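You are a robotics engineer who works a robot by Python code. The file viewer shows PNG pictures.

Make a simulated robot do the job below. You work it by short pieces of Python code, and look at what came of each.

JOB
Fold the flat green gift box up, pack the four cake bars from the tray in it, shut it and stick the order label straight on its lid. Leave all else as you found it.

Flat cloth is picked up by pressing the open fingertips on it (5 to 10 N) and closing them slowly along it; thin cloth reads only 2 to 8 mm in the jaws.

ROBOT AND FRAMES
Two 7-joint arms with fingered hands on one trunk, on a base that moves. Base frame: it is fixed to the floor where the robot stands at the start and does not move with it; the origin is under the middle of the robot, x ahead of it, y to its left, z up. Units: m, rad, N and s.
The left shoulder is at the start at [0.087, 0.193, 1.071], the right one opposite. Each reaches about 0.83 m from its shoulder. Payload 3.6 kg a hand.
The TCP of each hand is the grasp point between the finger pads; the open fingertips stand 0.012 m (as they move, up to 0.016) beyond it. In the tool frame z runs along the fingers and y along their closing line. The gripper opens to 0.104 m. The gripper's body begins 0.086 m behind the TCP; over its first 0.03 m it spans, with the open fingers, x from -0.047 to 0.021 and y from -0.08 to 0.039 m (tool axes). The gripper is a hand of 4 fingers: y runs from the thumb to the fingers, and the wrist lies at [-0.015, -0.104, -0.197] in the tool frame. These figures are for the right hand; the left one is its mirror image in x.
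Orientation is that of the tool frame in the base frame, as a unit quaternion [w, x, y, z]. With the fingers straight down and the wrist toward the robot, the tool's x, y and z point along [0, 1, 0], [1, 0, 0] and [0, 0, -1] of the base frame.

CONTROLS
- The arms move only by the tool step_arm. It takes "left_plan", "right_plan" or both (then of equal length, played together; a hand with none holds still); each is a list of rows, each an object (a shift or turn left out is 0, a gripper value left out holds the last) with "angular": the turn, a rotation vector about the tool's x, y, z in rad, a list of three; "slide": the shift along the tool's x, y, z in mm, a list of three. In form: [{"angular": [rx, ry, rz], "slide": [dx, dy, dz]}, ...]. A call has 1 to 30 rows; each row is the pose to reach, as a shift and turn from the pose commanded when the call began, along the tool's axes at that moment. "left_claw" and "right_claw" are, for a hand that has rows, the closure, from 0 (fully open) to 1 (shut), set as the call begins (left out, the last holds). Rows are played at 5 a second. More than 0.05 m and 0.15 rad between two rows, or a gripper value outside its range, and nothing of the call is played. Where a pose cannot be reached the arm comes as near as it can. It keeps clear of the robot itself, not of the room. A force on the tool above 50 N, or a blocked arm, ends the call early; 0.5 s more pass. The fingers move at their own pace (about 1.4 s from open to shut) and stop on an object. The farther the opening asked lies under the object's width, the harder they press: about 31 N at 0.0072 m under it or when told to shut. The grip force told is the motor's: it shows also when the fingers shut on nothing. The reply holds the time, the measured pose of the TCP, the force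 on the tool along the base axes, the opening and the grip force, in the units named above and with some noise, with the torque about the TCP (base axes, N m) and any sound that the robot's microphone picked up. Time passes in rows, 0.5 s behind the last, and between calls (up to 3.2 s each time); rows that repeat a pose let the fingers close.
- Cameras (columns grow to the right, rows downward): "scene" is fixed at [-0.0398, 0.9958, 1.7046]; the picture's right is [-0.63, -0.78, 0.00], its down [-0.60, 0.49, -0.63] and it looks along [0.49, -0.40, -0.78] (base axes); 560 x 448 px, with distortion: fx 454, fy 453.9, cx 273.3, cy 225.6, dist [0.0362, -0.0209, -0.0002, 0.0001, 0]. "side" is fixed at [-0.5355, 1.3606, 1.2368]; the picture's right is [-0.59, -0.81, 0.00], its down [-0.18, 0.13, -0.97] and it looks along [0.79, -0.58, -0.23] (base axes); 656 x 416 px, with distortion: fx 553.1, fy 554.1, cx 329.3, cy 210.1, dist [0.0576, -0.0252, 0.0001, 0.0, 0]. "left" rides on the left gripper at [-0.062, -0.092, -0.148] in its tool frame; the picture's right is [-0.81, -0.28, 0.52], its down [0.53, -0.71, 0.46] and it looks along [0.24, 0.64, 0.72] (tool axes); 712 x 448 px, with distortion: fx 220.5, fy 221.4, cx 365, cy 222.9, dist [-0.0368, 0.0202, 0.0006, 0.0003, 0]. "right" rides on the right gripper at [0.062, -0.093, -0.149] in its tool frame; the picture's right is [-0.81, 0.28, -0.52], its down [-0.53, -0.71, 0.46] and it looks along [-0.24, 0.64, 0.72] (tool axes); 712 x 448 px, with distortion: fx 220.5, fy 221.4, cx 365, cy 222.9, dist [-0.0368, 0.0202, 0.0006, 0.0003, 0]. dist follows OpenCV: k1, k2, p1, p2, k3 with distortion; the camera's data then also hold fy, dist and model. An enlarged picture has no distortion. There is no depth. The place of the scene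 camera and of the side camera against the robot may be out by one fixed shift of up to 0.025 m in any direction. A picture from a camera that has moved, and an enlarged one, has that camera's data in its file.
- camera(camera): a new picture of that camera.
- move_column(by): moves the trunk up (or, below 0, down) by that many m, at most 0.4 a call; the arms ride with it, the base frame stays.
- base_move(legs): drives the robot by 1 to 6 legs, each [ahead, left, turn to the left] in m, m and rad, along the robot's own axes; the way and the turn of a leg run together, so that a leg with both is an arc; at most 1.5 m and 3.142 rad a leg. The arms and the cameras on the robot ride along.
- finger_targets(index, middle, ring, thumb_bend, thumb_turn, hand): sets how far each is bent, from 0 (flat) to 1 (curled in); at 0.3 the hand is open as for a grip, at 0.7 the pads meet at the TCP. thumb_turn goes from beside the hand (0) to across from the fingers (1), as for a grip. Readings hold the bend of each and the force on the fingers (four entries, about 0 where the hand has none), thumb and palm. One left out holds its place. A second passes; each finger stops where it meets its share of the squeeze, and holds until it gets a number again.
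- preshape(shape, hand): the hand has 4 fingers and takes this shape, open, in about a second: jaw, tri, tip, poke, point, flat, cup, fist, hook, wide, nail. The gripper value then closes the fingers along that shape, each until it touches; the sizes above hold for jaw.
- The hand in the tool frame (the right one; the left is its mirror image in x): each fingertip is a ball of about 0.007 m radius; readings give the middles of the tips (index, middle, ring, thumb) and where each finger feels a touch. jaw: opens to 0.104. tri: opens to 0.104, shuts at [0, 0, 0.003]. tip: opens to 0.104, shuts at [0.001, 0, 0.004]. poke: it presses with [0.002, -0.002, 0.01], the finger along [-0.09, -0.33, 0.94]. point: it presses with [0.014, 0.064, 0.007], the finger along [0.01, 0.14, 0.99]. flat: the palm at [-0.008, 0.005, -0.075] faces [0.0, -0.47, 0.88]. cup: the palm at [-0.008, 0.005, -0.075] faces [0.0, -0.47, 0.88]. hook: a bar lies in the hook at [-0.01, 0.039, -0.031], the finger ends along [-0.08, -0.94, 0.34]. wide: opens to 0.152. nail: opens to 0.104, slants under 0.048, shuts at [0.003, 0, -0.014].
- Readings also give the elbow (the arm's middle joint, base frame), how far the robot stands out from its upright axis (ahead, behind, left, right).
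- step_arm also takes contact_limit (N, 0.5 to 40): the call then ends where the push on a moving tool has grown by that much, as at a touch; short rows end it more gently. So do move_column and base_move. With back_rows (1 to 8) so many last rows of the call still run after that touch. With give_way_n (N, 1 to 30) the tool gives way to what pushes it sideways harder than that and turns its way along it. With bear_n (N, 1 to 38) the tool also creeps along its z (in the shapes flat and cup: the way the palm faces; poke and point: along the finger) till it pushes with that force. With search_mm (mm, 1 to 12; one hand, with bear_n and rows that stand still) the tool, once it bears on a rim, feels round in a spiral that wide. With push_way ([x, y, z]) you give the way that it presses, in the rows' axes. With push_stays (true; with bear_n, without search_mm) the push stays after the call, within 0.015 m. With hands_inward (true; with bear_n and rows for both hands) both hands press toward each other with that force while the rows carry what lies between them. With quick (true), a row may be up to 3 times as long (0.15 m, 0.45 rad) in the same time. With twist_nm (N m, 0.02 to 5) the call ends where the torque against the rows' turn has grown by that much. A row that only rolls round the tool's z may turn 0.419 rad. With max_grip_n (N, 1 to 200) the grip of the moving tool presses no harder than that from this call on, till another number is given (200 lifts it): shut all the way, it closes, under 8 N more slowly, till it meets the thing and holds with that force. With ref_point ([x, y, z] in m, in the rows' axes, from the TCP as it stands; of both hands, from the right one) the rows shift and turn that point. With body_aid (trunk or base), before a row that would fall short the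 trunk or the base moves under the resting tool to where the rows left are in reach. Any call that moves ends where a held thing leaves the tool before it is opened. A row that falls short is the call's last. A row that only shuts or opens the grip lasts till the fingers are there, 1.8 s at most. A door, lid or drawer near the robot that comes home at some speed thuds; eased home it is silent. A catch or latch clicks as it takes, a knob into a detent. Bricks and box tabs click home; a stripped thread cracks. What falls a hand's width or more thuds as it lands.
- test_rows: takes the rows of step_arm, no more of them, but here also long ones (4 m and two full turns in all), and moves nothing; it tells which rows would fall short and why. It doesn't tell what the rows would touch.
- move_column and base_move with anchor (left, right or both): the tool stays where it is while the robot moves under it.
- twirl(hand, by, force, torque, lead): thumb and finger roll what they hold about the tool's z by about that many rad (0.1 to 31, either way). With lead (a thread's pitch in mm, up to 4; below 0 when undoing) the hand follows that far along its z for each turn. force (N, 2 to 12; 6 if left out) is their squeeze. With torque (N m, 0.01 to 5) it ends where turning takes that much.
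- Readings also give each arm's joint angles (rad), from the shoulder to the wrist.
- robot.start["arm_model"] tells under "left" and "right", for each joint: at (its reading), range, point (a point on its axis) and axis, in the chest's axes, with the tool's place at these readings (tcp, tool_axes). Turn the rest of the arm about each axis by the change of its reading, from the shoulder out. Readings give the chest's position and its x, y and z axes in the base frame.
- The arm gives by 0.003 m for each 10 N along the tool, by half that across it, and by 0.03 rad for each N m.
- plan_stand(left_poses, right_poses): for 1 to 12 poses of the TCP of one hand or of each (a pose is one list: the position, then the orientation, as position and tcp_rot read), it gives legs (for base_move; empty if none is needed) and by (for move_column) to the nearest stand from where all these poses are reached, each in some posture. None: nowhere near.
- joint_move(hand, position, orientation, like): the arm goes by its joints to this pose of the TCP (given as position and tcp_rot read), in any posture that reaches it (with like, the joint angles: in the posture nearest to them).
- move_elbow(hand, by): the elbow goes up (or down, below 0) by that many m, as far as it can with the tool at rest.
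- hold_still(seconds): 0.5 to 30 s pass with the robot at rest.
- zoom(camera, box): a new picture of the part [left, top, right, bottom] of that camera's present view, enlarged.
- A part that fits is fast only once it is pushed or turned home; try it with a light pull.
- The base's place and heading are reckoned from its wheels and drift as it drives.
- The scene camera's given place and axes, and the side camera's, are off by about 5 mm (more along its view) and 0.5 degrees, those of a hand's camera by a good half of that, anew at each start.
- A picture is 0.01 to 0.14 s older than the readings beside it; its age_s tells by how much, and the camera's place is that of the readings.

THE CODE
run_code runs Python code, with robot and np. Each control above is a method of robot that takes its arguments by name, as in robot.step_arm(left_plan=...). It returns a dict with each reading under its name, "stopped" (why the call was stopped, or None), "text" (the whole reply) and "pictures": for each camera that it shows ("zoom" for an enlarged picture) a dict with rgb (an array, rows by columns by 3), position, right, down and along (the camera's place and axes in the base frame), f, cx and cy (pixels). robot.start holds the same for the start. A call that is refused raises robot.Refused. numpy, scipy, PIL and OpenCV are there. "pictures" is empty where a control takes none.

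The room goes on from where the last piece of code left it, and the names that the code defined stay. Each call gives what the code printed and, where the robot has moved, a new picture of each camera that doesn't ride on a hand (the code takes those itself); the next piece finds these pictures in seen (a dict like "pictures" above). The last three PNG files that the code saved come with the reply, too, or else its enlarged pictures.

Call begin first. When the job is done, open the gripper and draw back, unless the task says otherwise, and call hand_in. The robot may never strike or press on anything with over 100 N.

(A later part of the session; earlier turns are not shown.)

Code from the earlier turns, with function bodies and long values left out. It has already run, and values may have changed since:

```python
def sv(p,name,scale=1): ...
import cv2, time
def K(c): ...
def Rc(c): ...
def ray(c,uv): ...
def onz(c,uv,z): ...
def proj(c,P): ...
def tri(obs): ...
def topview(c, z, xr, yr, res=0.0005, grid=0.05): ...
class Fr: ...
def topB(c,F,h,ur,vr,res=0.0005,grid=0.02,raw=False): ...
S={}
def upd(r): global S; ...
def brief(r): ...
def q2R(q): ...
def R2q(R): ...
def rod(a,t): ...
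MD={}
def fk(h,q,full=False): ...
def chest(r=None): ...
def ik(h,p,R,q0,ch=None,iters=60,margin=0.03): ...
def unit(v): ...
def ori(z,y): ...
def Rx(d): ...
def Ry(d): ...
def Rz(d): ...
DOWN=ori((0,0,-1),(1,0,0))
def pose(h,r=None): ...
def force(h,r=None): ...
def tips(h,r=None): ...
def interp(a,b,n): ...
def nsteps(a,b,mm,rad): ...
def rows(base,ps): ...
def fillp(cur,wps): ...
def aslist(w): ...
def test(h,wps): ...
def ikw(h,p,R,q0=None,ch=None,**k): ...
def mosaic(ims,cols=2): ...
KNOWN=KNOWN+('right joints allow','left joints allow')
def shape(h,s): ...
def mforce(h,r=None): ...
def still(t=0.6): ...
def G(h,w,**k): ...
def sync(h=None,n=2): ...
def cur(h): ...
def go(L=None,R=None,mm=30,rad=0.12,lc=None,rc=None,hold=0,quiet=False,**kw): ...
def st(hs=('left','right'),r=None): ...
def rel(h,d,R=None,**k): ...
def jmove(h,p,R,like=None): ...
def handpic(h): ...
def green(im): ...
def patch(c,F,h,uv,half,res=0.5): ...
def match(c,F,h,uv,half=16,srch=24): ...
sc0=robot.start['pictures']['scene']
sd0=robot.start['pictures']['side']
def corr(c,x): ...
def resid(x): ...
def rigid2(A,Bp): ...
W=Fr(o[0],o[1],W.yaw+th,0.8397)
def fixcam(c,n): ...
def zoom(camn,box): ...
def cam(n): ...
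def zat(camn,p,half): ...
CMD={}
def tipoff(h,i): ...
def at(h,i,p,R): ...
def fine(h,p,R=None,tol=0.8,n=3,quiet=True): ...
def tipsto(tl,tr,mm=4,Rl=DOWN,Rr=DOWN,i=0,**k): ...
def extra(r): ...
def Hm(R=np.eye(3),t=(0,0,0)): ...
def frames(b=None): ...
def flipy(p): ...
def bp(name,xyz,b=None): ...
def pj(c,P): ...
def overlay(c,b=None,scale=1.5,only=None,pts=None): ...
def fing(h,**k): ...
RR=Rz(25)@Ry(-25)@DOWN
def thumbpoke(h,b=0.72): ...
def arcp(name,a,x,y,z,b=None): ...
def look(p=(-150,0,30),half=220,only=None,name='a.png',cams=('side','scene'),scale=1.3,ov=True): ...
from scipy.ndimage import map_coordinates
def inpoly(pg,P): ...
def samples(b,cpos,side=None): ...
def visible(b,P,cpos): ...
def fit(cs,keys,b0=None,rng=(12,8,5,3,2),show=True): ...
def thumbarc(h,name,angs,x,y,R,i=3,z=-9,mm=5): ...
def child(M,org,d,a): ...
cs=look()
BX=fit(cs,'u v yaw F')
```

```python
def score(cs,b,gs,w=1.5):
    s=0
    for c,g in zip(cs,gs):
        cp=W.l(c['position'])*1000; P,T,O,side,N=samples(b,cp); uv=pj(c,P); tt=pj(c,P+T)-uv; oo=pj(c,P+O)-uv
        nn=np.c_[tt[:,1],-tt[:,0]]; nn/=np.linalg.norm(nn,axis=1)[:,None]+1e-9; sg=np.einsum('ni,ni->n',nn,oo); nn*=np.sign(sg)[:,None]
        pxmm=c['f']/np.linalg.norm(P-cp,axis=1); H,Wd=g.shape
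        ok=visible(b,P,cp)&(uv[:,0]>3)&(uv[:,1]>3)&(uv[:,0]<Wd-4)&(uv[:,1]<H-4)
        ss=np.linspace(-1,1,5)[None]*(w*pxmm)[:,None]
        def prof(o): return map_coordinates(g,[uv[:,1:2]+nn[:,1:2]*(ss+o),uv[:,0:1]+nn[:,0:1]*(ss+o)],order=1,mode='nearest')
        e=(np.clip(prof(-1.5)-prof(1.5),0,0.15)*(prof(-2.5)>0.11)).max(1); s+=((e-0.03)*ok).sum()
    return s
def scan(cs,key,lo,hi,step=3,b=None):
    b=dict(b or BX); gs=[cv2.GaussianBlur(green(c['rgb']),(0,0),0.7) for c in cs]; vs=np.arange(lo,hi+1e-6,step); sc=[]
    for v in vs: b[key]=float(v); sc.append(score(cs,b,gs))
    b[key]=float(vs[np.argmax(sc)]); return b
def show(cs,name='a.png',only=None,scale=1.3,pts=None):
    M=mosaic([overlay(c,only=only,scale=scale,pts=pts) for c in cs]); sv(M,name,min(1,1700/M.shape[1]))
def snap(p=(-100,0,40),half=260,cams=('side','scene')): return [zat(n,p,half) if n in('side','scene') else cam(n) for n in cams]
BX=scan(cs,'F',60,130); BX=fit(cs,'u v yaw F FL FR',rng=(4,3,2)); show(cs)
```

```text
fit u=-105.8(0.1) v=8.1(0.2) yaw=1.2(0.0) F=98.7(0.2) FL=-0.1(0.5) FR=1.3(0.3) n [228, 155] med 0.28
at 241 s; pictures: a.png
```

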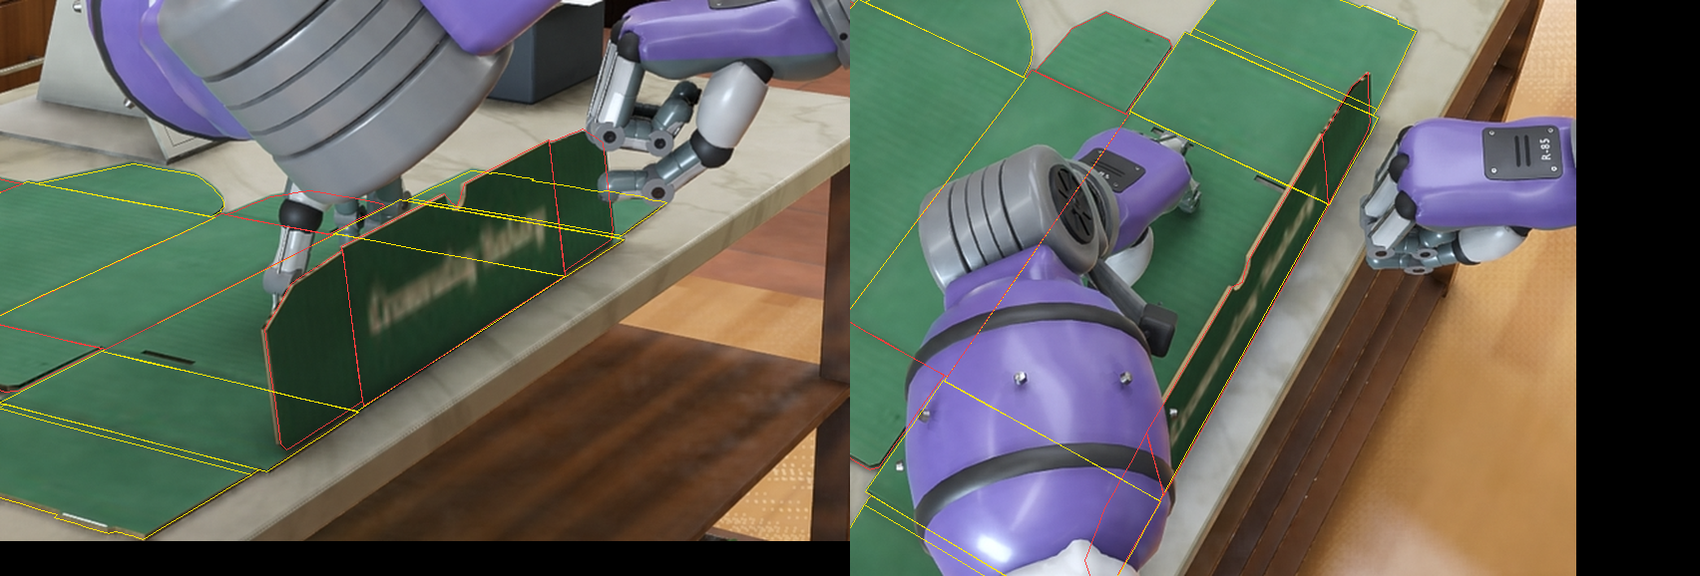

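```python
CMD['left']=pose('left'); rel('left',(0,0,30),quiet=True,mm=15)
go(L=((-60,150,230),Rz(-45)@DOWN),R=((-200,-150,220),Rz(20)@DOWN),quiet=True)
r=upd(robot.move_column(by=-0.09)); sync(); st()
print(W.l(S['chest position'])*1000,S['chest axes'],S['trunk travel left (down, up)'])
def ikp(h,p,R,q0=None,tag=''):
    q,e,P=ikw(h,p,R,q0); rg=MD[h]['rg']; m=np.minimum(q-rg[:,0],rg[:,1]-q)
    print(tag,q.round(2),'err %.3f'%e,'marg %.2f'%m.min(),'el/wr',(W.l(P)*1000).round()[[3,6]].astype(int).tolist()); return q
flt=np.array([11,100,-14.])
for uc,yw in ((-110,0),(-160,0),(-130,25),(-150,20)):
    b=dict(BX,u=uc,yaw=yw)
    for a in (0,120):
        b['B']=a; p=bp('Lid',(70,130,-9),b); R=Rz(yw-80)@Ry(-27)@DOWN
        ikp('left',p-R@flt,R,tag=f'{uc} {yw} {a}')
    R=Rz(yw)@Ry(-20)@Rz(90)@DOWN
    ikp('right',bp('floor',(-5,15,12),b),R,tag='  hold')
```

```text
!! left off by 11.0 mm 0.026 rad
  >> right hand out of reach, approached as far as the arm can: row 2 (row 2: joint 4 at its end (1 is at the shoulder); short by 0.016 m and 0.035 rad)
  !! left off by 197.1 mm 0.580 rad
  !! right off by 162.4 mm 0.382 rad
L p[-87.9  31.   13.8] z[ 0.02 -0.03 -1.  ] y[ 0.2  -0.98  0.03] F[ 1.  -0.1  8.8] op 97.7 g 1.7 ff[0.3, 1.3, 0.0, 0.1, 7.3, 0.1] q[ 1.1   0.62 -0.83  1.91  1.18 -1.23 -0.46]
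R p[-270.9  -59.5  -53.2] z[ 0.14  0.15 -0.98] y[0.9  0.38 0.19] F[0.1 0.2 0.2] op 35.9 g 0.1 ff[0.0, 0.1, 0.0, 0.0, 0.1, 0.1] q[ 1.04  0.92 -1.82  2.49 -0.45 -1.25  1.48]
[-483.72265516   -0.64829425  357.2       ] [[0.84, 0.3085, -0.4463], [-0.3447, 0.9387, 0.0001], [0.4189, 0.1537, 0.8949]] [-0.419, 0.117]
-110 0 0 [ 1.38  0.42 -0.45  0.36  1.75 -1.49 -1.89] err 0.037 marg 0.33 el/wr [[-217, 304, 192], [48, 336, 57]]
-110 0 120 [ 0.5   0.93  0.02  1.85  1.98 -1.32 -1.19] err 0.000 marg 0.66 el/wr [[-426, 441, 162], [-134, 351, 183]]
  hold [ 1.49  0.65 -1.47  2.1   0.86 -0.89 -0.2 ] err 0.000 marg 0.42 el/wr [[-240, -362, 214], [-153, -48, 163]]
-160 0 0 [ 1.3   0.44 -0.35  0.42  1.69 -1.52 -1.9 ] err 0.000 marg 0.38 el/wr [[-232, 313, 176], [28, 351, 39]]
-160 0 120 [ 0.23  0.93  0.22  2.02  2.   -1.29 -1.2 ] err 0.000 marg 0.50 el/wr [[-476, 447, 167], [-184, 351, 183]]
  hold [ 1.42  0.68 -1.48  2.26  0.71 -0.97 -0.07] err 0.000 marg 0.25 el/wr [[-254, -369, 201], [-203, -48, 163]]
-130 25 0 [ 0.54  0.64  0.05  1.37  1.73 -1.14 -1.41] err 0.000 marg 0.87 el/wr [[-413, 379, 102], [-104, 399, 39]]
-130 25 120 [ 0.34  1.94 -0.84  2.47  1.17  0.42 -0.17] err 0.000 marg 0.04 el/wr [[-430, 490, 437], [-297, 309, 183]]
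  hold [ 2.37  0.34 -2.51  2.03  0.68  0.02  0.28] err 0.000 marg 0.06 el/wr [[-177, -283, 424], [-146, -61, 163]]
-150 20 0 [ 0.62  0.64 -0.01  1.3   1.75 -1.2  -1.47] err 0.000 marg 0.80 el/wr [[-395, 378, 106], [-90, 395, 39]]
-150 20 120 [ 2.04  1.91 -2.2   2.41  2.41 -0.4  -1.52] err 0.000 marg 0.10 el/wr [[-542, 495, 331], [-290, 322, 183]]
  hold [ 1.57  0.71 -1.56  2.13  1.17 -0.8  -0.63] err 0.000 marg 0.38 el/wr [[-241, -376, 233], [-172, -60, 163]]
at 248 s; hardest force stop 54 N; pictures: scene, side
```

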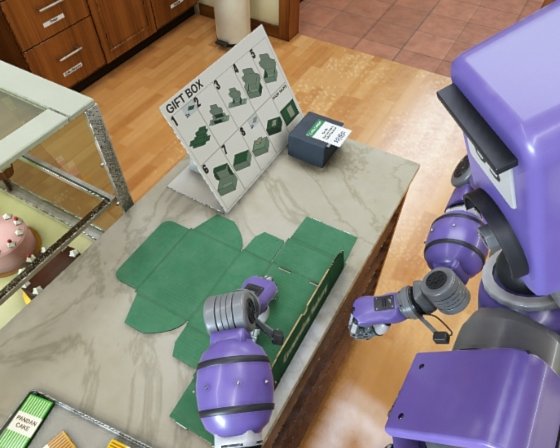

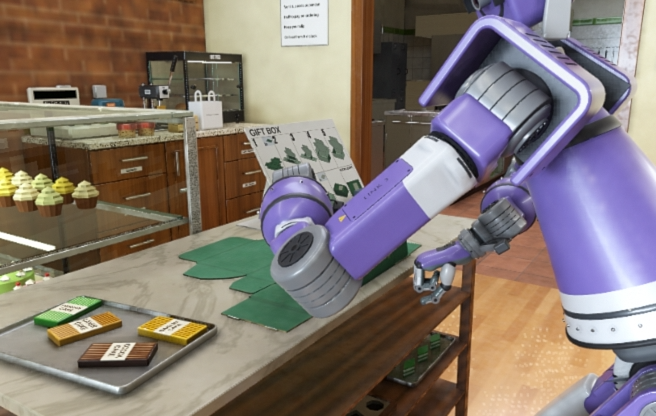

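```python
_go=go
class Stop(Exception): pass
def go(*a,**k):
    r=_go(*a,**k)
    if r['stopped'] and 'contact_limit' not in k and 'twist_nm' not in k: st(); raise Stop(r['stopped'])
    return r
CMD['left']=pose('left'); rel('left',(0,0,30),mm=10)
sync(); rel('left',(0,0,80))
print(test('right',[((-275,-90,20),Rz(20)@DOWN),((-260,-120,110),Rz(20)@DOWN)]))
cs=snap(); BX=fit(cs,'u v yaw F FL FR'); show(cs)
```

```text
>> stops so far: 1, the hardest at 54 N
L p[-89.5  31.4  39.9] z[ 0.02 -0.03 -1.  ] y[ 0.2  -0.98  0.03] F[ 0.2  0.  -0.1] op 99.2 g 0.0 ff[0.0, 0.0, 0.1, 0.0, 0.0, 0.0] q[ 1.14  0.62 -0.81  1.95  1.21 -1.28 -0.42]
  >> stops so far: 1, the hardest at 54 N
L p[-87.9  29.4 118.4] z[ 0.02 -0.03 -1.  ] y[ 0.2  -0.98  0.03] F[-0.5  0.3  0.1] op 99.2 g 0.0 ff[0.0, 0.0, 0.0, 0.1, 0.0, 0.0] q[ 1.29  0.61 -0.75  2.02  1.31 -1.43 -0.29]
right hand would fall short: row 1, 2 (row 1: joint 4 at its end (1 is at the shoulder); short by 0.077 m and 0.192 rad; the last pose is in reach with the trunk moved by -0.3 m; with body_aid the robot looks for a place from which the rows are in reach)
right fingertips at the last pose, as now bent (base frame): [[0.211, 0.551, 1.009], [0.22, 0.538, 1.008], [0.228, 0.524, 1.013], [0.222, 0.554, 0.96]]
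fit u=-105.7(0.1) v=7.9(0.2) yaw=1.2(0.0) F=98.6(0.2) FL=0.2(0.3) FR=1.4(0.3) n [269, 268] med 0.29
at 251 s; pictures: scene, side, a.png
```

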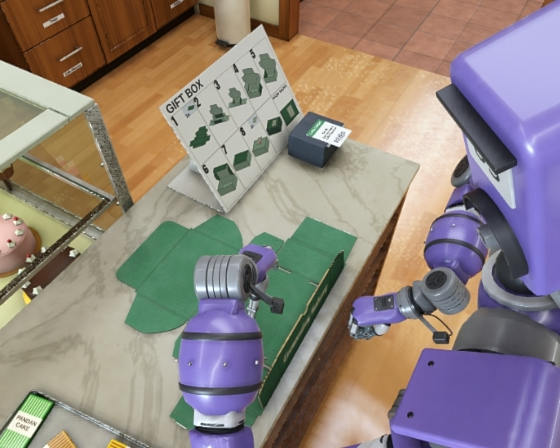

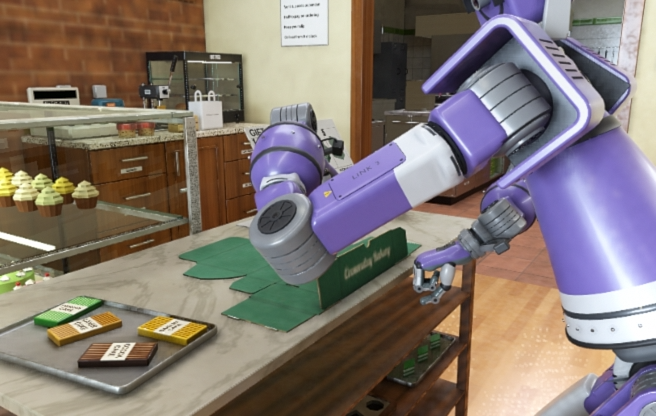

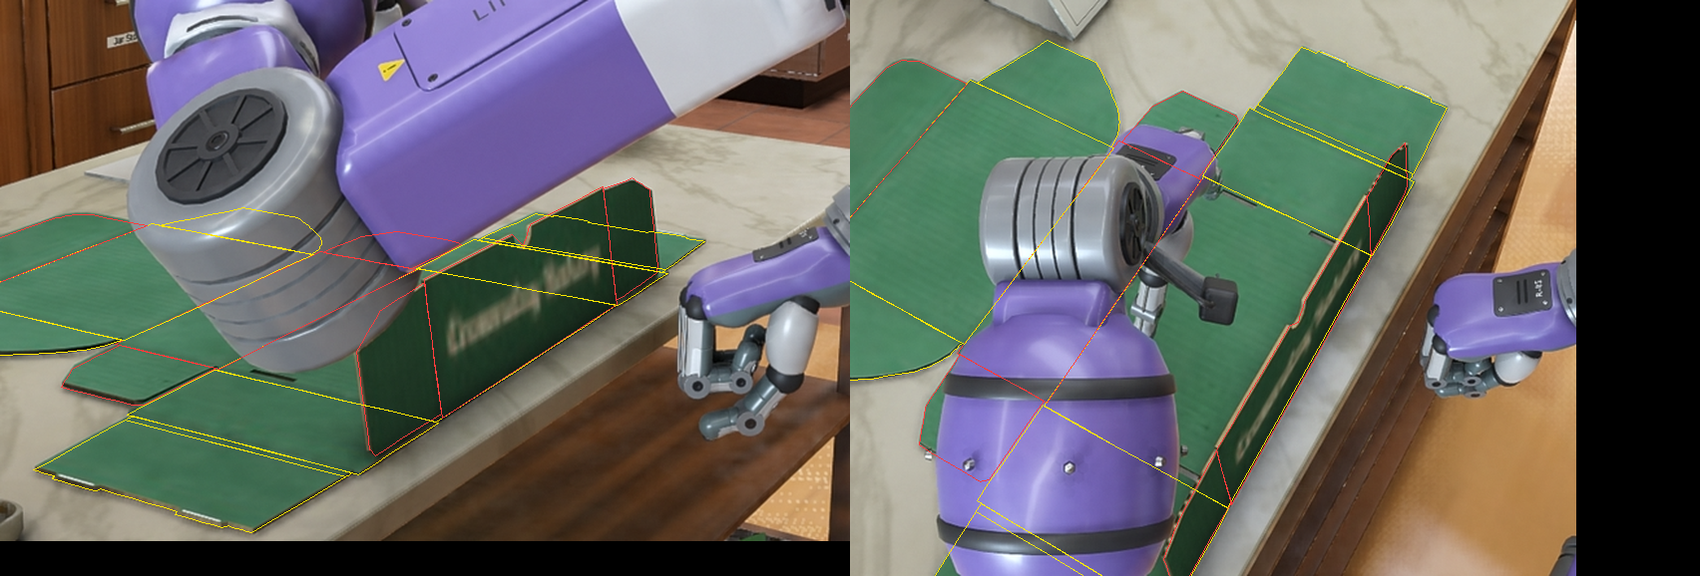

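```python
KNOWN=KNOWN+('stops so far',)
def col(by):
    r=upd(robot.move_column(by=by)); e=extra(r)
    if e: print('  >>',e)
    sync(n=1)
    if r['stopped']: raise Stop(r['stopped'])
    print('chest',(W.l(S['chest position'])*1000).round(),'travel',S['trunk travel left (down, up)'])
col(0.1); st()
def tst(h,wps):
    ps=fillp(cur(h),aslist(wps)); t=robot.test_rows(**{h+'_plan':rows(cur(h),ps)})['text']; t=t.split('\n')[0]
    if 'every row' not in t: print('  test:',t[:330])
    return 'every row' in t
wp=[((-255,-90,60),Rz(60)@DOWN),((-225,-130,105),Rz(80)@DOWN),((-130,-170,130),Rz(70)@DOWN)]
print(tst('right',wp))
```

```text
chest [-534.   -0.  460.] travel [-0.519, 0.017]
L p[-89.9  30.8 218.1] z[ 0.02 -0.03 -1.  ] y[ 0.2  -0.98  0.03] F[0.1 0.4 0. ] op 99.2 g 0.0 ff[0.1, 0.0, 0.1, 0.0, 0.0, 0.0] q[ 1.09  0.56 -0.79  1.81  1.34 -1.39 -0.42]
R p[-270.8  -56.9   47.7] z[ 0.13  0.16 -0.98] y[0.9  0.39 0.19] F[ 0.1 -0.   0.1] op 35.9 g 0.2 ff[0.0, 0.0, 0.0, 0.0, 0.0, 0.0] q[ 0.21  0.83 -1.03  2.39 -0.21 -1.02  0.98]
True
at 253 s; pictures: scene, side
```

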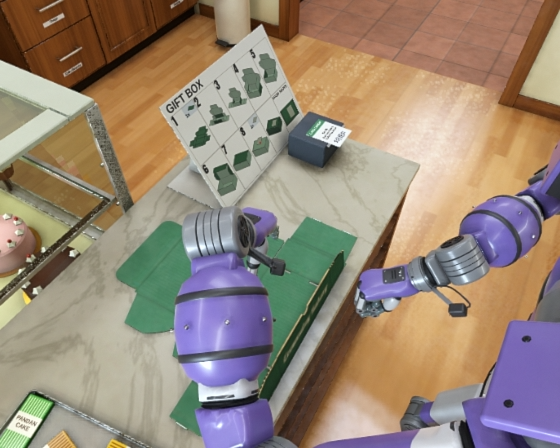

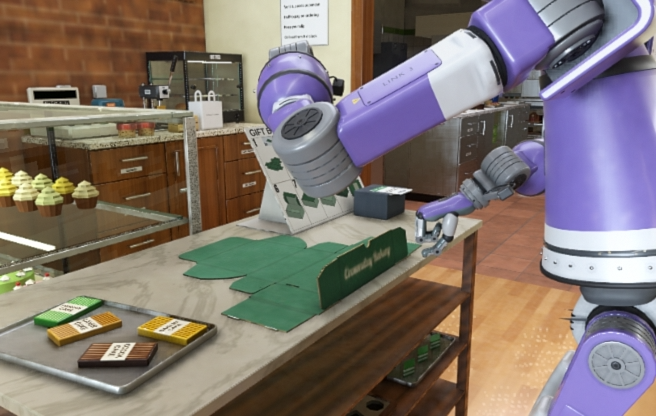

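```python
go(L=((-60,250,200),Rz(-50)@DOWN),quiet=True)
go(R=[((-255,-80,70),Rz(45)@DOWN),((-225,-50,125),Rz(30)@DOWN)],quiet=True)
shape('right','jaw')
RP=Rz(BX['yaw'])@DOWN
pp=bp('F',(60,-65,0)); print(pp)
go(R=(pp+[0,0,55],RP),rc=0.6,hold=2); fine('right',pp+[0,0,40],RP)
go(R=(pp,RP),mm=10,hold=1); fine('right',pp,RP)
go(R=(None,None),rc=1,hold=5,max_grip_n=12); print(S.get('right_touch'),tips('right').round(1))
cs=snap((-150,50,60),160); show(cs)
```

```text
[-173.50761911   71.54232673   62.54508113]
R p[-175.5   69.8  119.9] z[ 0.  0. -1.] y[1.   0.02 0.  ] F[0.4 0.5 0.1] op 41.2 g 0.0 ff[0.1, 0.1, 0.0, 0.1, 0.1, 0.1] q[ 0.74  0.1  -1.14  2.01 -0.04 -1.86  1.11]
R p[-171.9   71.6   64.4] z[-0.   -0.01 -1.  ] y[ 1.    0.01 -0.  ] F[-0.4 -0.8 -0.1] op 41.5 g 0.1 ff[0.1, 0.1, 0.0, 0.1, 0.0, 0.0] q[ 0.69  0.14 -1.19  1.89 -0.09 -1.71  1.16]
R p[-174.3   72.3   64. ] z[ 0.  0. -1.] y[1.   0.02 0.  ] F[-0.   0.1  0.1] op 0.0 g 12.6 ff[8.0, 1.4, 2.9, 0.0, 12.0, 0.0] q[ 0.68  0.14 -1.19  1.9  -0.09 -1.69  1.16]
[[0.0059, -0.0025, 0.0047], [-0.0109, -0.0017, 0.002], [-0.0278, -0.002, 0.0007], [0.0001, -0.0051, 0.0031]] [[-171.8   78.4   60.8]
 [-170.8   61.4   62.9]
 [-170.5   43.7   63.5]
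 [-184.1   71.9   60.4]]
at 268 s; pictures: scene, side, a.png
```

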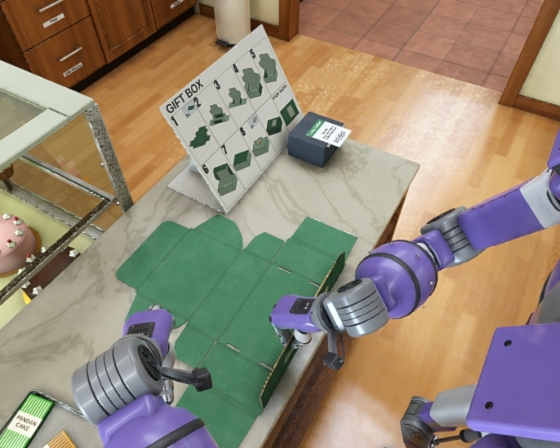

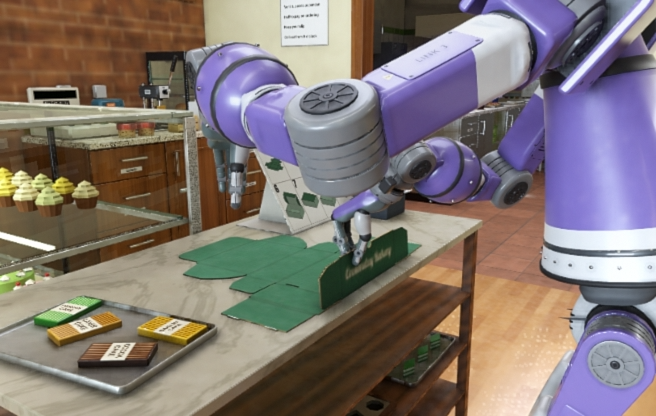

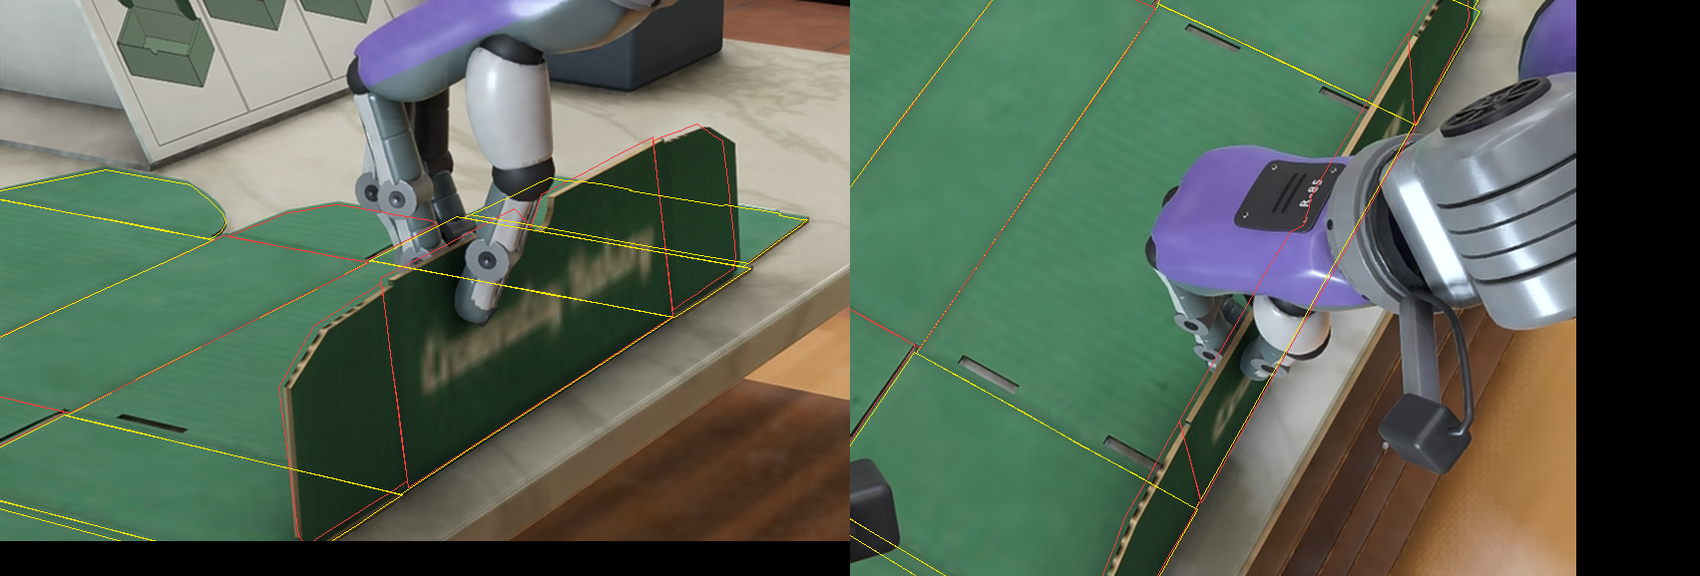

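```python
def carry(h,u,v,yaw,dw=0,mm=6,rad=0.04,**k):
    "move the held box so that its floor gets this pose"
    p,R=cur(h); c0=np.array([BX['u'],BX['v'],0]); c1=np.array([u,v,dw]); n=max(2,int(abs(yaw-BX['yaw'])/8)+1); wp=[]
    for t in np.arange(1,n+1)/n:
        Q=Rz((yaw-BX['yaw'])*t); wp.append((c0+(c1-c0)*t+Q@(p-c0),Q@R))
    if not tst(h,wp): raise Stop('reach')
    G(h,wp,mm=mm,rad=rad,hold=1,**k); BX.update(u=u,v=v,yaw=yaw)
go(L=((-60,330,220),Rz(-50)@DOWN),quiet=True)
carry('right',-118,-10,22)
cs=snap((-50,30,30),300); BX=scan(cs,'yaw',10,26,1); BX=fit(cs,'u v yaw F FL FR'); show(cs)
```

```text
R p[-206.1   25.2   62.9] z[ 0.  0. -1.] y[0.93 0.37 0.  ] F[ 0.8 -0.8 -0.4] op 0.0 g 11.9 ff[9.5, 1.1, 0.5, 0.0, 11.2, 0.1] q[ 0.68  0.43 -1.22  2.14  0.1  -1.48  0.94]
fit u=-121.2(0.1) v=-22.4(0.1) yaw=13.4(0.0) F=91.3(0.3) FL=0.7(0.3) FR=1.5(0.4) n [340, 281] med 0.24
at 271 s; pictures: scene, side, a.png
```

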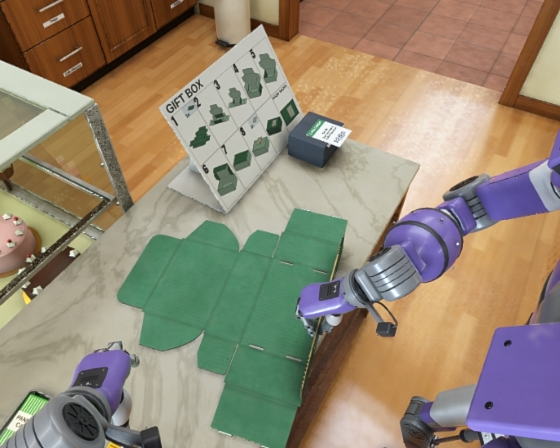

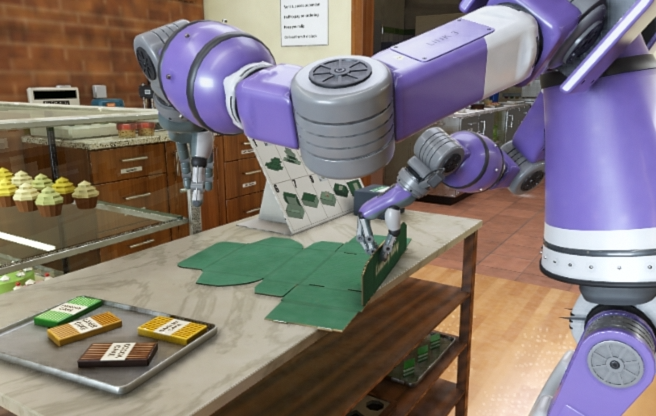

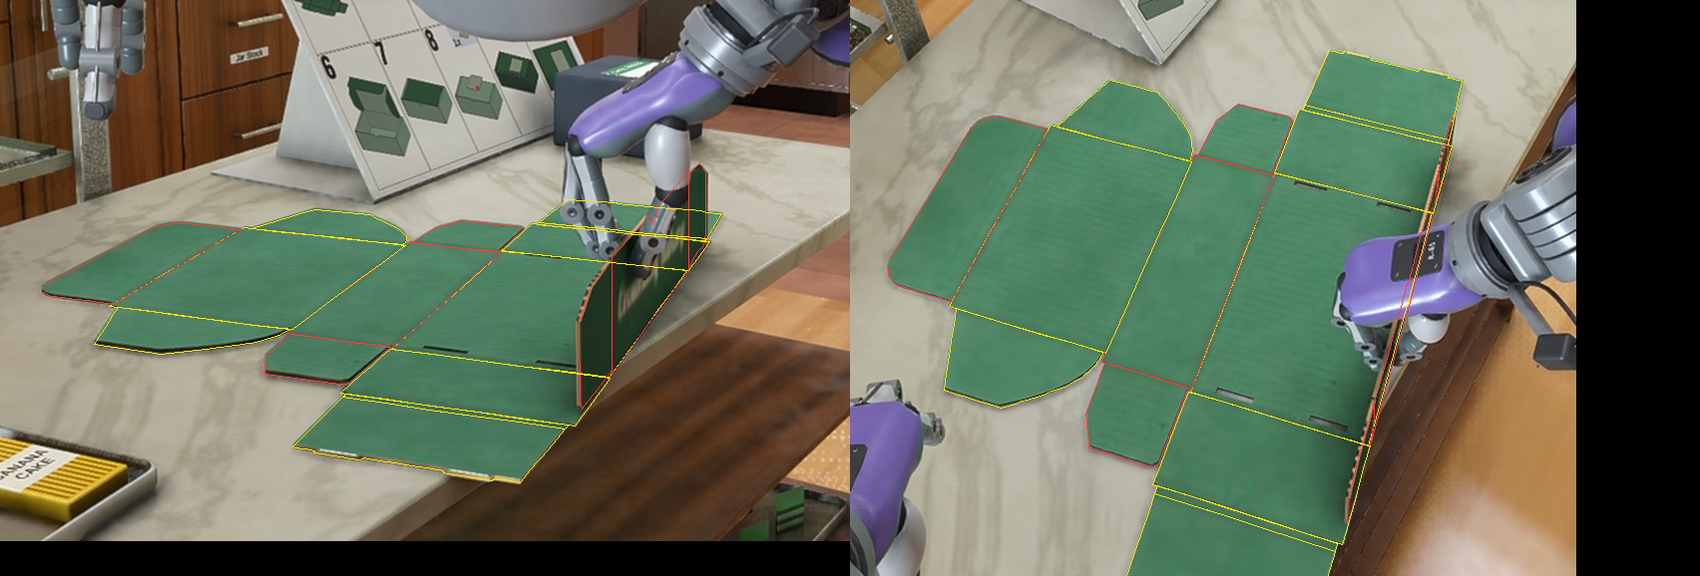

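```python
carry('right',-118,-15,24)
r=upd(robot.move_column(by=-0.06,anchor='right')); print(extra(r)); sync(); st(); print((W.l(S['chest position'])*1000).round())
cs=snap((-50,30,30),300); BX=scan(cs,'yaw',10,26,1); BX=fit(cs,'u v yaw F FL FR')
b=dict(BX); q=None
for a in (0,15,45,90,120):
    b['B']=a; p=bp('Lid',(70,130,-9),b); R=Rz(BX['yaw']-85)@Ry(-24)@DOWN
    q=ikp('left',p-R@flt,R,q,tag=f'{a} {p.round()}')
for yy in (90,75):
    R=Rz(BX['yaw'])@Ry(-20)@Rz(yy)@DOWN
    ikp('right',bp('floor',(-5,15,12)),R,tag='  hold')
```

```text
R p[-209.4   16.6   63.4] z[-0.  0. -1.] y[ 0.84  0.54 -0.  ] F[1.  0.1 2.4] op 0.0 g 12.0 ff[10.6, 1.0, 0.2, 0.1, 11.5, 0.0] q[ 0.71  0.52 -1.22  2.17  0.23 -1.34  0.79]

L p[-59.4 331.  161.2] z[-0. -0. -1.] y[ 0.64 -0.77  0.  ] F[-0.1  0.2 -0.3] op 99.2 g 0.1 ff[0.0, 0.0, 0.0, 0.0, 0.0, 0.0] q[ 0.82  1.13 -0.2   1.75  1.57 -1.35 -0.58]
R p[-209.4   16.6   63.3] z[-0. -0. -1.] y[ 0.84  0.54 -0.  ] F[0.3 0.2 1.7] op 0.0 g 12.1 ff[10.3, 1.0, 0.8, 0.0, 12.0, 0.0] q[ 0.9   0.48 -1.15  2.4   0.26 -1.62  0.79]
[-496.   -0.  399.]
fit u=-119.7(0.1) v=-20.1(0.1) yaw=21.3(0.0) F=93.2(0.2) FL=0.9(0.3) FR=1.5(15.0) n [254, 280] med 0.24
0 [ 40. 182.  -8.] [ 0.79  0.54 -0.13  0.96  1.65 -1.25 -1.61] err 0.000 marg 0.75 el/wr [[-342, 348, 155], [-51, 375, 50]]
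15 [ 38. 181.  31.] [ 0.74  0.59 -0.12  1.14  1.66 -1.26 -1.47] err 0.000 marg 0.75 el/wr [[-356, 363, 158], [-53, 374, 89]]
45 [  6. 169. 100.] [ 0.6   0.73 -0.08  1.53  1.7  -1.21 -1.2 ] err 0.000 marg 0.80 el/wr [[-395, 397, 169], [-85, 362, 158]]
90 [-88. 132. 151.] [ 0.21  0.85  0.12  2.05  1.7  -1.08 -0.93] err 0.000 marg 0.46 el/wr [[-479, 429, 187], [-179, 325, 209]]
120 [-159.  104.  136.] [-0.1   0.79  0.24  2.28  1.62 -1.   -0.93] err 0.000 marg 0.24 el/wr [[-547, 420, 189], [-249, 297, 194]]
  hold [ 1.22  0.7  -1.29  1.92  1.31 -0.89 -1.05] err 0.000 marg 0.59 el/wr [[-286, -375, 226], [-140, -88, 163]]
  hold [ 1.16  0.75 -1.28  1.99  1.11 -0.76 -0.72] err 0.000 marg 0.52 el/wr [[-303, -388, 220], [-156, -96, 156]]
at 276 s; pictures: scene, side, 299_zoom.png, 300_zoom.png
```

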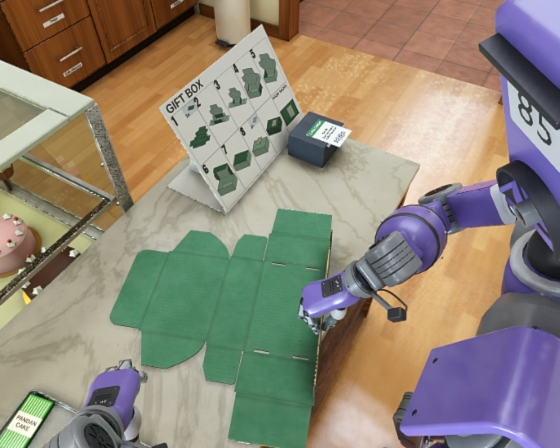

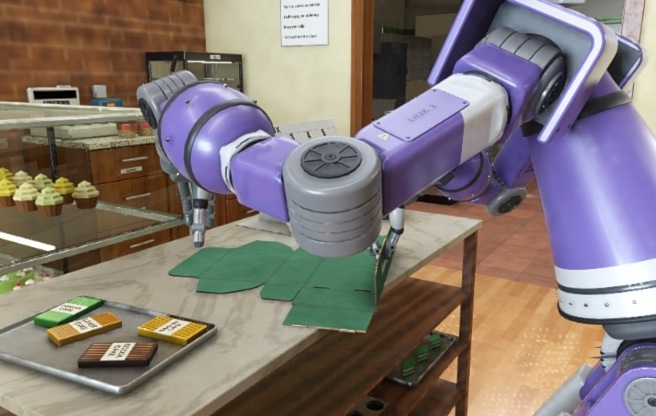

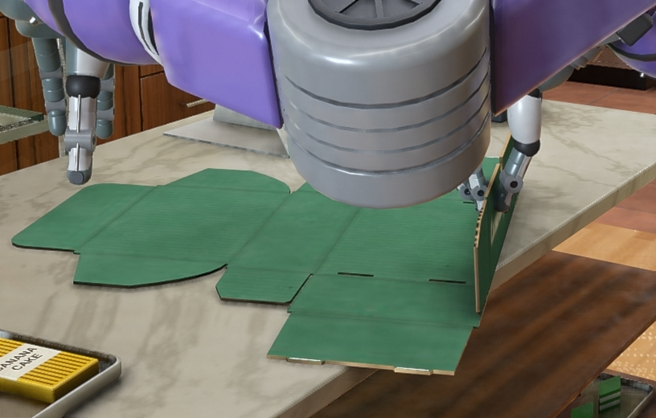

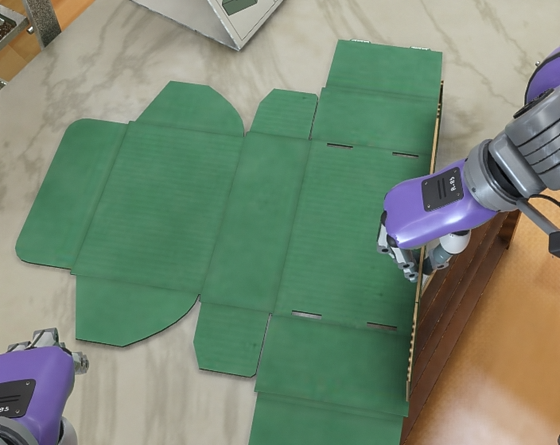

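```python
shape('left','flat'); print(S['left_fingertips'])
RF=Rz(BX['yaw']-85)@Ry(-22)@DOWN
p=bp('Lid',(75,215,60)); wp=at('left',1,p,RF); print(tst('left',wp))
go(L=wp,mm=25)
r=upd(robot.move_column(by=0.04)); print(extra(r)); sync(n=1); st()
p,R=cur('right'); wp=(p+[15,5,35],R)
if tst('right',wp): go(R=wp,mm=8,hold=2)
cs=snap((-30,80,40),260)
b=dict(BX,w=45,pitch=8,roll=8); b=fit(cs,'u v yaw w pitch roll F B',b,rng=(25,18,12,8,5,3))
M=mosaic([overlay(c,b,scale=1.3) for c in cs]); sv(M,'a.png')
print('flap',bp('DL',[(69,-61),(69,-112),(0,-80)],b).round())
```

```text
[[-0.0113, 0.0947, -0.0233], [0.0114, 0.1021, -0.0151], [0.0316, 0.0925, -0.0187], [-0.0467, 0.0537, -0.0465]]
True
L p[-35.  338.2   7.1] z[ 0.17 -0.34 -0.93] y[ 0.41 -0.83  0.38] F[-0.3  0.4 -0.1] op 0.1 g 0.0 ff[0.0, 0.0, 0.0, 0.0, 0.0, 0.0] q[ 0.73  0.79 -0.13  1.1   1.83 -1.34 -1.52]

L p[-35.2 336.4  50. ] z[ 0.17 -0.33 -0.93] y[ 0.41 -0.83  0.37] F[ 0.1 -0.1 -0.4] op 0.1 g 0.1 ff[0.0, 0.0, 0.1, 0.0, 0.0, 0.1] q[ 0.71  0.65  0.05  0.98  1.58 -1.47 -1.54]
R p[-209.8   17.   102.8] z[-0.01  0.   -1.  ] y[ 0.84  0.54 -0.  ] F[ 0.2 -0.3 -0.4] op 0.0 g 12.3 ff[8.6, 1.0, 1.1, 0.0, 10.5, 0.0] q[ 0.57  0.35 -0.9   2.34  0.21 -1.63  0.51]
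R p[-194.6   22.4  138.5] z[-0.01  0.   -1.  ] y[ 0.84  0.54 -0.  ] F[-0.2 -0.4 -1.2] op 0.0 g 11.6 ff[8.3, 0.9, 3.5, 0.1, 12.5, 0.0] q[ 0.67  0.28 -0.85  2.34  0.28 -1.75  0.5 ]
fit u=-109.5(0.2) v=-3.4(0.3) yaw=28.9(0.0) w=57.8(0.5) pitch=9.7(0.2) roll=4.5(0.1) F=94.0(0.8) B=1.9(0.3) n [51, 234] med 0.31
flap [[ -5. 248.  41.]
 [ 39. 273.  34.]
 [ 44. 197.  33.]]
at 282 s; pictures: scene, side, a.png
```

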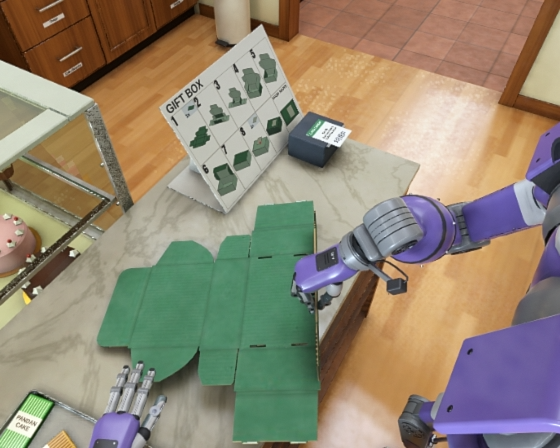

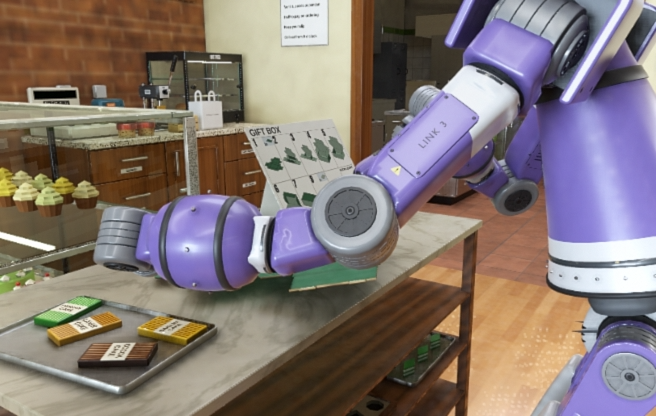

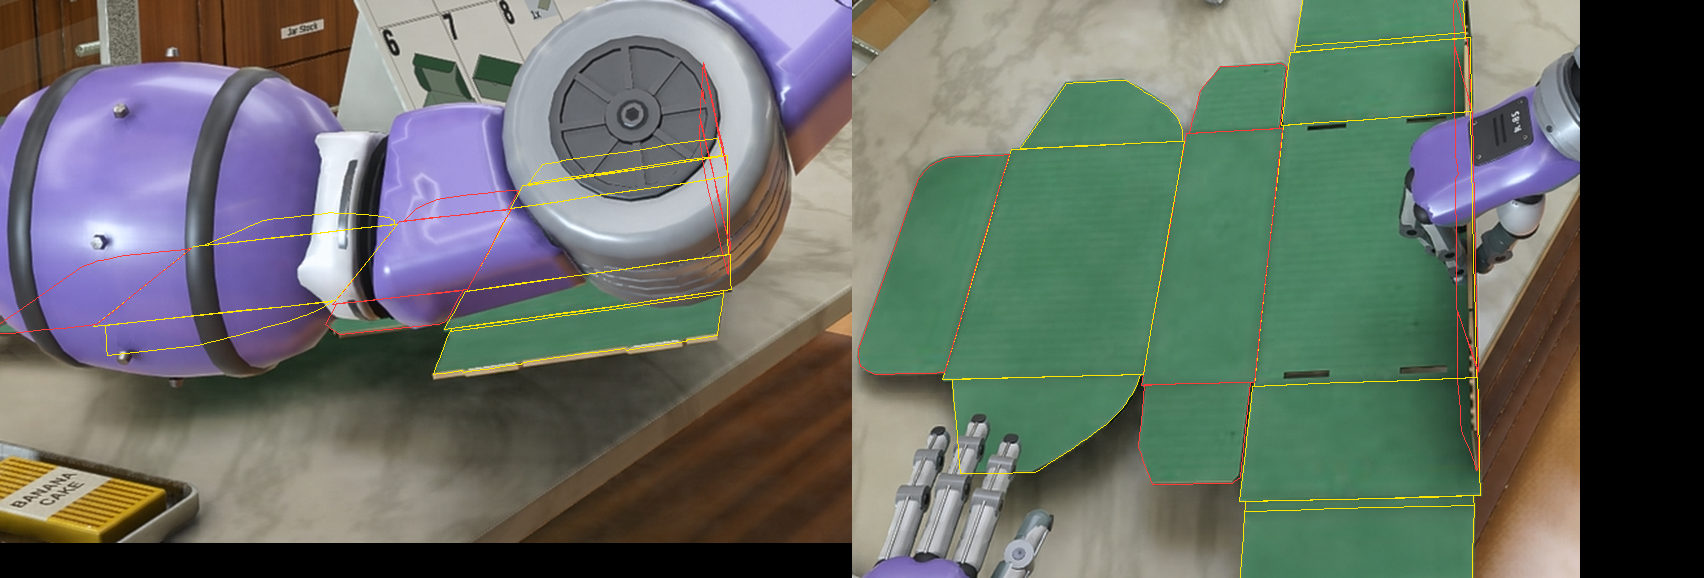

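```python
RF=Rz(b['yaw']-88)@Ry(-25)@DOWN
p0=bp('Lid',(80,200,0),b); p1=bp('Lid',(80,124,0),b)
wp=[at('left',1,(p0[0],p0[1],60),RF),at('left',1,(p0[0],p0[1],14),RF)]
print(p0,p1,tst('left',wp+[at('left',1,(p1[0],p1[1],12),RF)]))
go(L=wp,mm=12,hold=1); fine('left',*wp[-1]); print(tips('left').round())
go(L=at('left',1,(p1[0],p1[1],13),RF),mm=8,hold=1); print(tips('left').round(),S.get('left_touch'))
cs=snap((0,150,30),200,cams=('scene','left'))
M=mosaic([overlay(c,b,scale=1.2) for c in cs]); sv(M,'a.png')
```

```text
[ -2.16393655 282.9172945   40.84551351] [ 33.5332396  216.07538377  35.02566952] True
L p[-56.9 351.6 -46.7] z[ 0.22 -0.37 -0.9 ] y[ 0.46 -0.78  0.43] F[0.5 0.8 1.5] op 0.1 g 0.2 ff[0.0, 0.0, 0.0, 0.0, 2.5, 0.0] q[ 0.8   0.58  0.08  0.47  1.59 -1.42 -1.96]
[[-27. 282.  16.]
 [ -2. 284.  15.]
 [ 11. 304.  16.]
 [-75. 306.  20.]]
L p[-21.9 286.6 -48.9] z[ 0.22 -0.36 -0.9 ] y[ 0.46 -0.78  0.43] F[1.7 2.2 5.4] op 0.1 g 0.1 ff[0.0, 0.0, 0.0, 0.0, 5.5, 0.0] q[ 0.78  0.46  0.06  0.62  1.54 -1.31 -1.83]
[[  7. 215.  14.]
 [ 32. 217.  13.]
 [ 46. 236.  14.]
 [-40. 239.  17.]] [None, None, None, [-0.0271, 0.0119, -0.0632]]
at 289 s; pictures: scene, side, a.png
```

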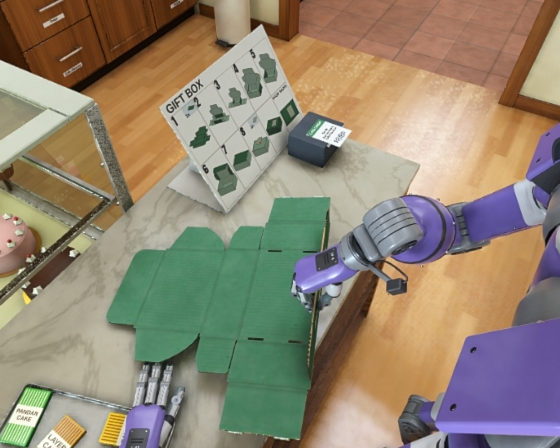

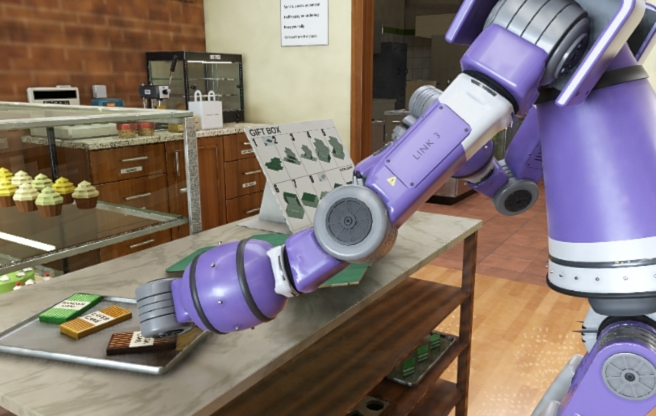

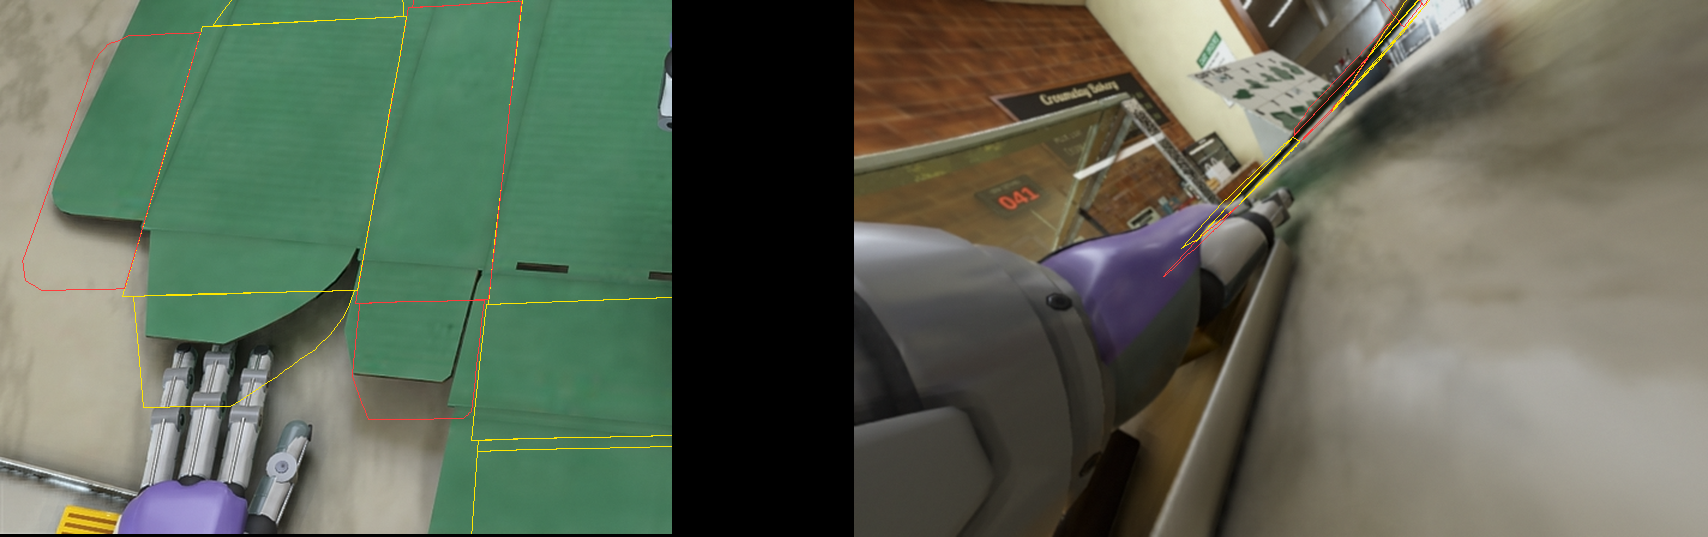

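```python
RF=Rz(b['yaw']-88)@Ry(-16)@DOWN
t=tips('left')[1]
CMD['left']=pose('left')
go(L=at('left',1,t+[0,0,4],RF),rad=0.04,hold=2); print(S.get('left_touch'),tips('left').round())
cs=snap((-30,80,40),300,cams=('scene','side'))
b2=scan(cs,'yaw',10,30,1,b); b2=fit(cs,'u v yaw w pitch roll F B',b2,rng=(25,18,12,8,5,3))
M=mosaic([overlay(c,b2,scale=1.3) for c in cs]); sv(M,'a.png')
print('flap',bp('DL',[(69,-61),(69,-112),(0,-80)],b2).round())
M=mosaic([topB([fixcam(sd0,'side'),fixcam(sc0,'scene')],W,0.012,(-0.2,0.3),(0.15,0.6),0.0008,grid=0.05),topB([cam('side'),cam('scene')],W,0.012,(-0.2,0.3),(0.15,0.6),0.0008,grid=0.05)]); sv(M,'b.png')
```

```text
L p[-27. 292. -35.] z[ 0.14 -0.23 -0.96] y[ 0.49 -0.83  0.27] F[-0.1  0.1  0.1] op 0.1 g 0.0 ff[0.0, 0.3, 0.0, 0.0, 0.1, 0.0] q[ 0.69  0.51 -0.02  0.92  1.41 -1.27 -1.55]
None [[  7. 212.  14.]
 [ 32. 214.  11.]
 [ 46. 233.  14.]
 [-40. 235.  25.]]
fit u=-110.4(0.3) v=-5.9(0.3) yaw=25.6(0.0) w=58.6(0.7) pitch=10.0(0.3) roll=4.8(0.1) F=95.7(0.8) B=2.5(0.4) n [271, 3] med 0.26
flap [[  9. 239.  43.]
 [ 54. 261.  37.]
 [ 54. 185.  35.]]
at 291 s; pictures: scene, side, a.png, b.png
```

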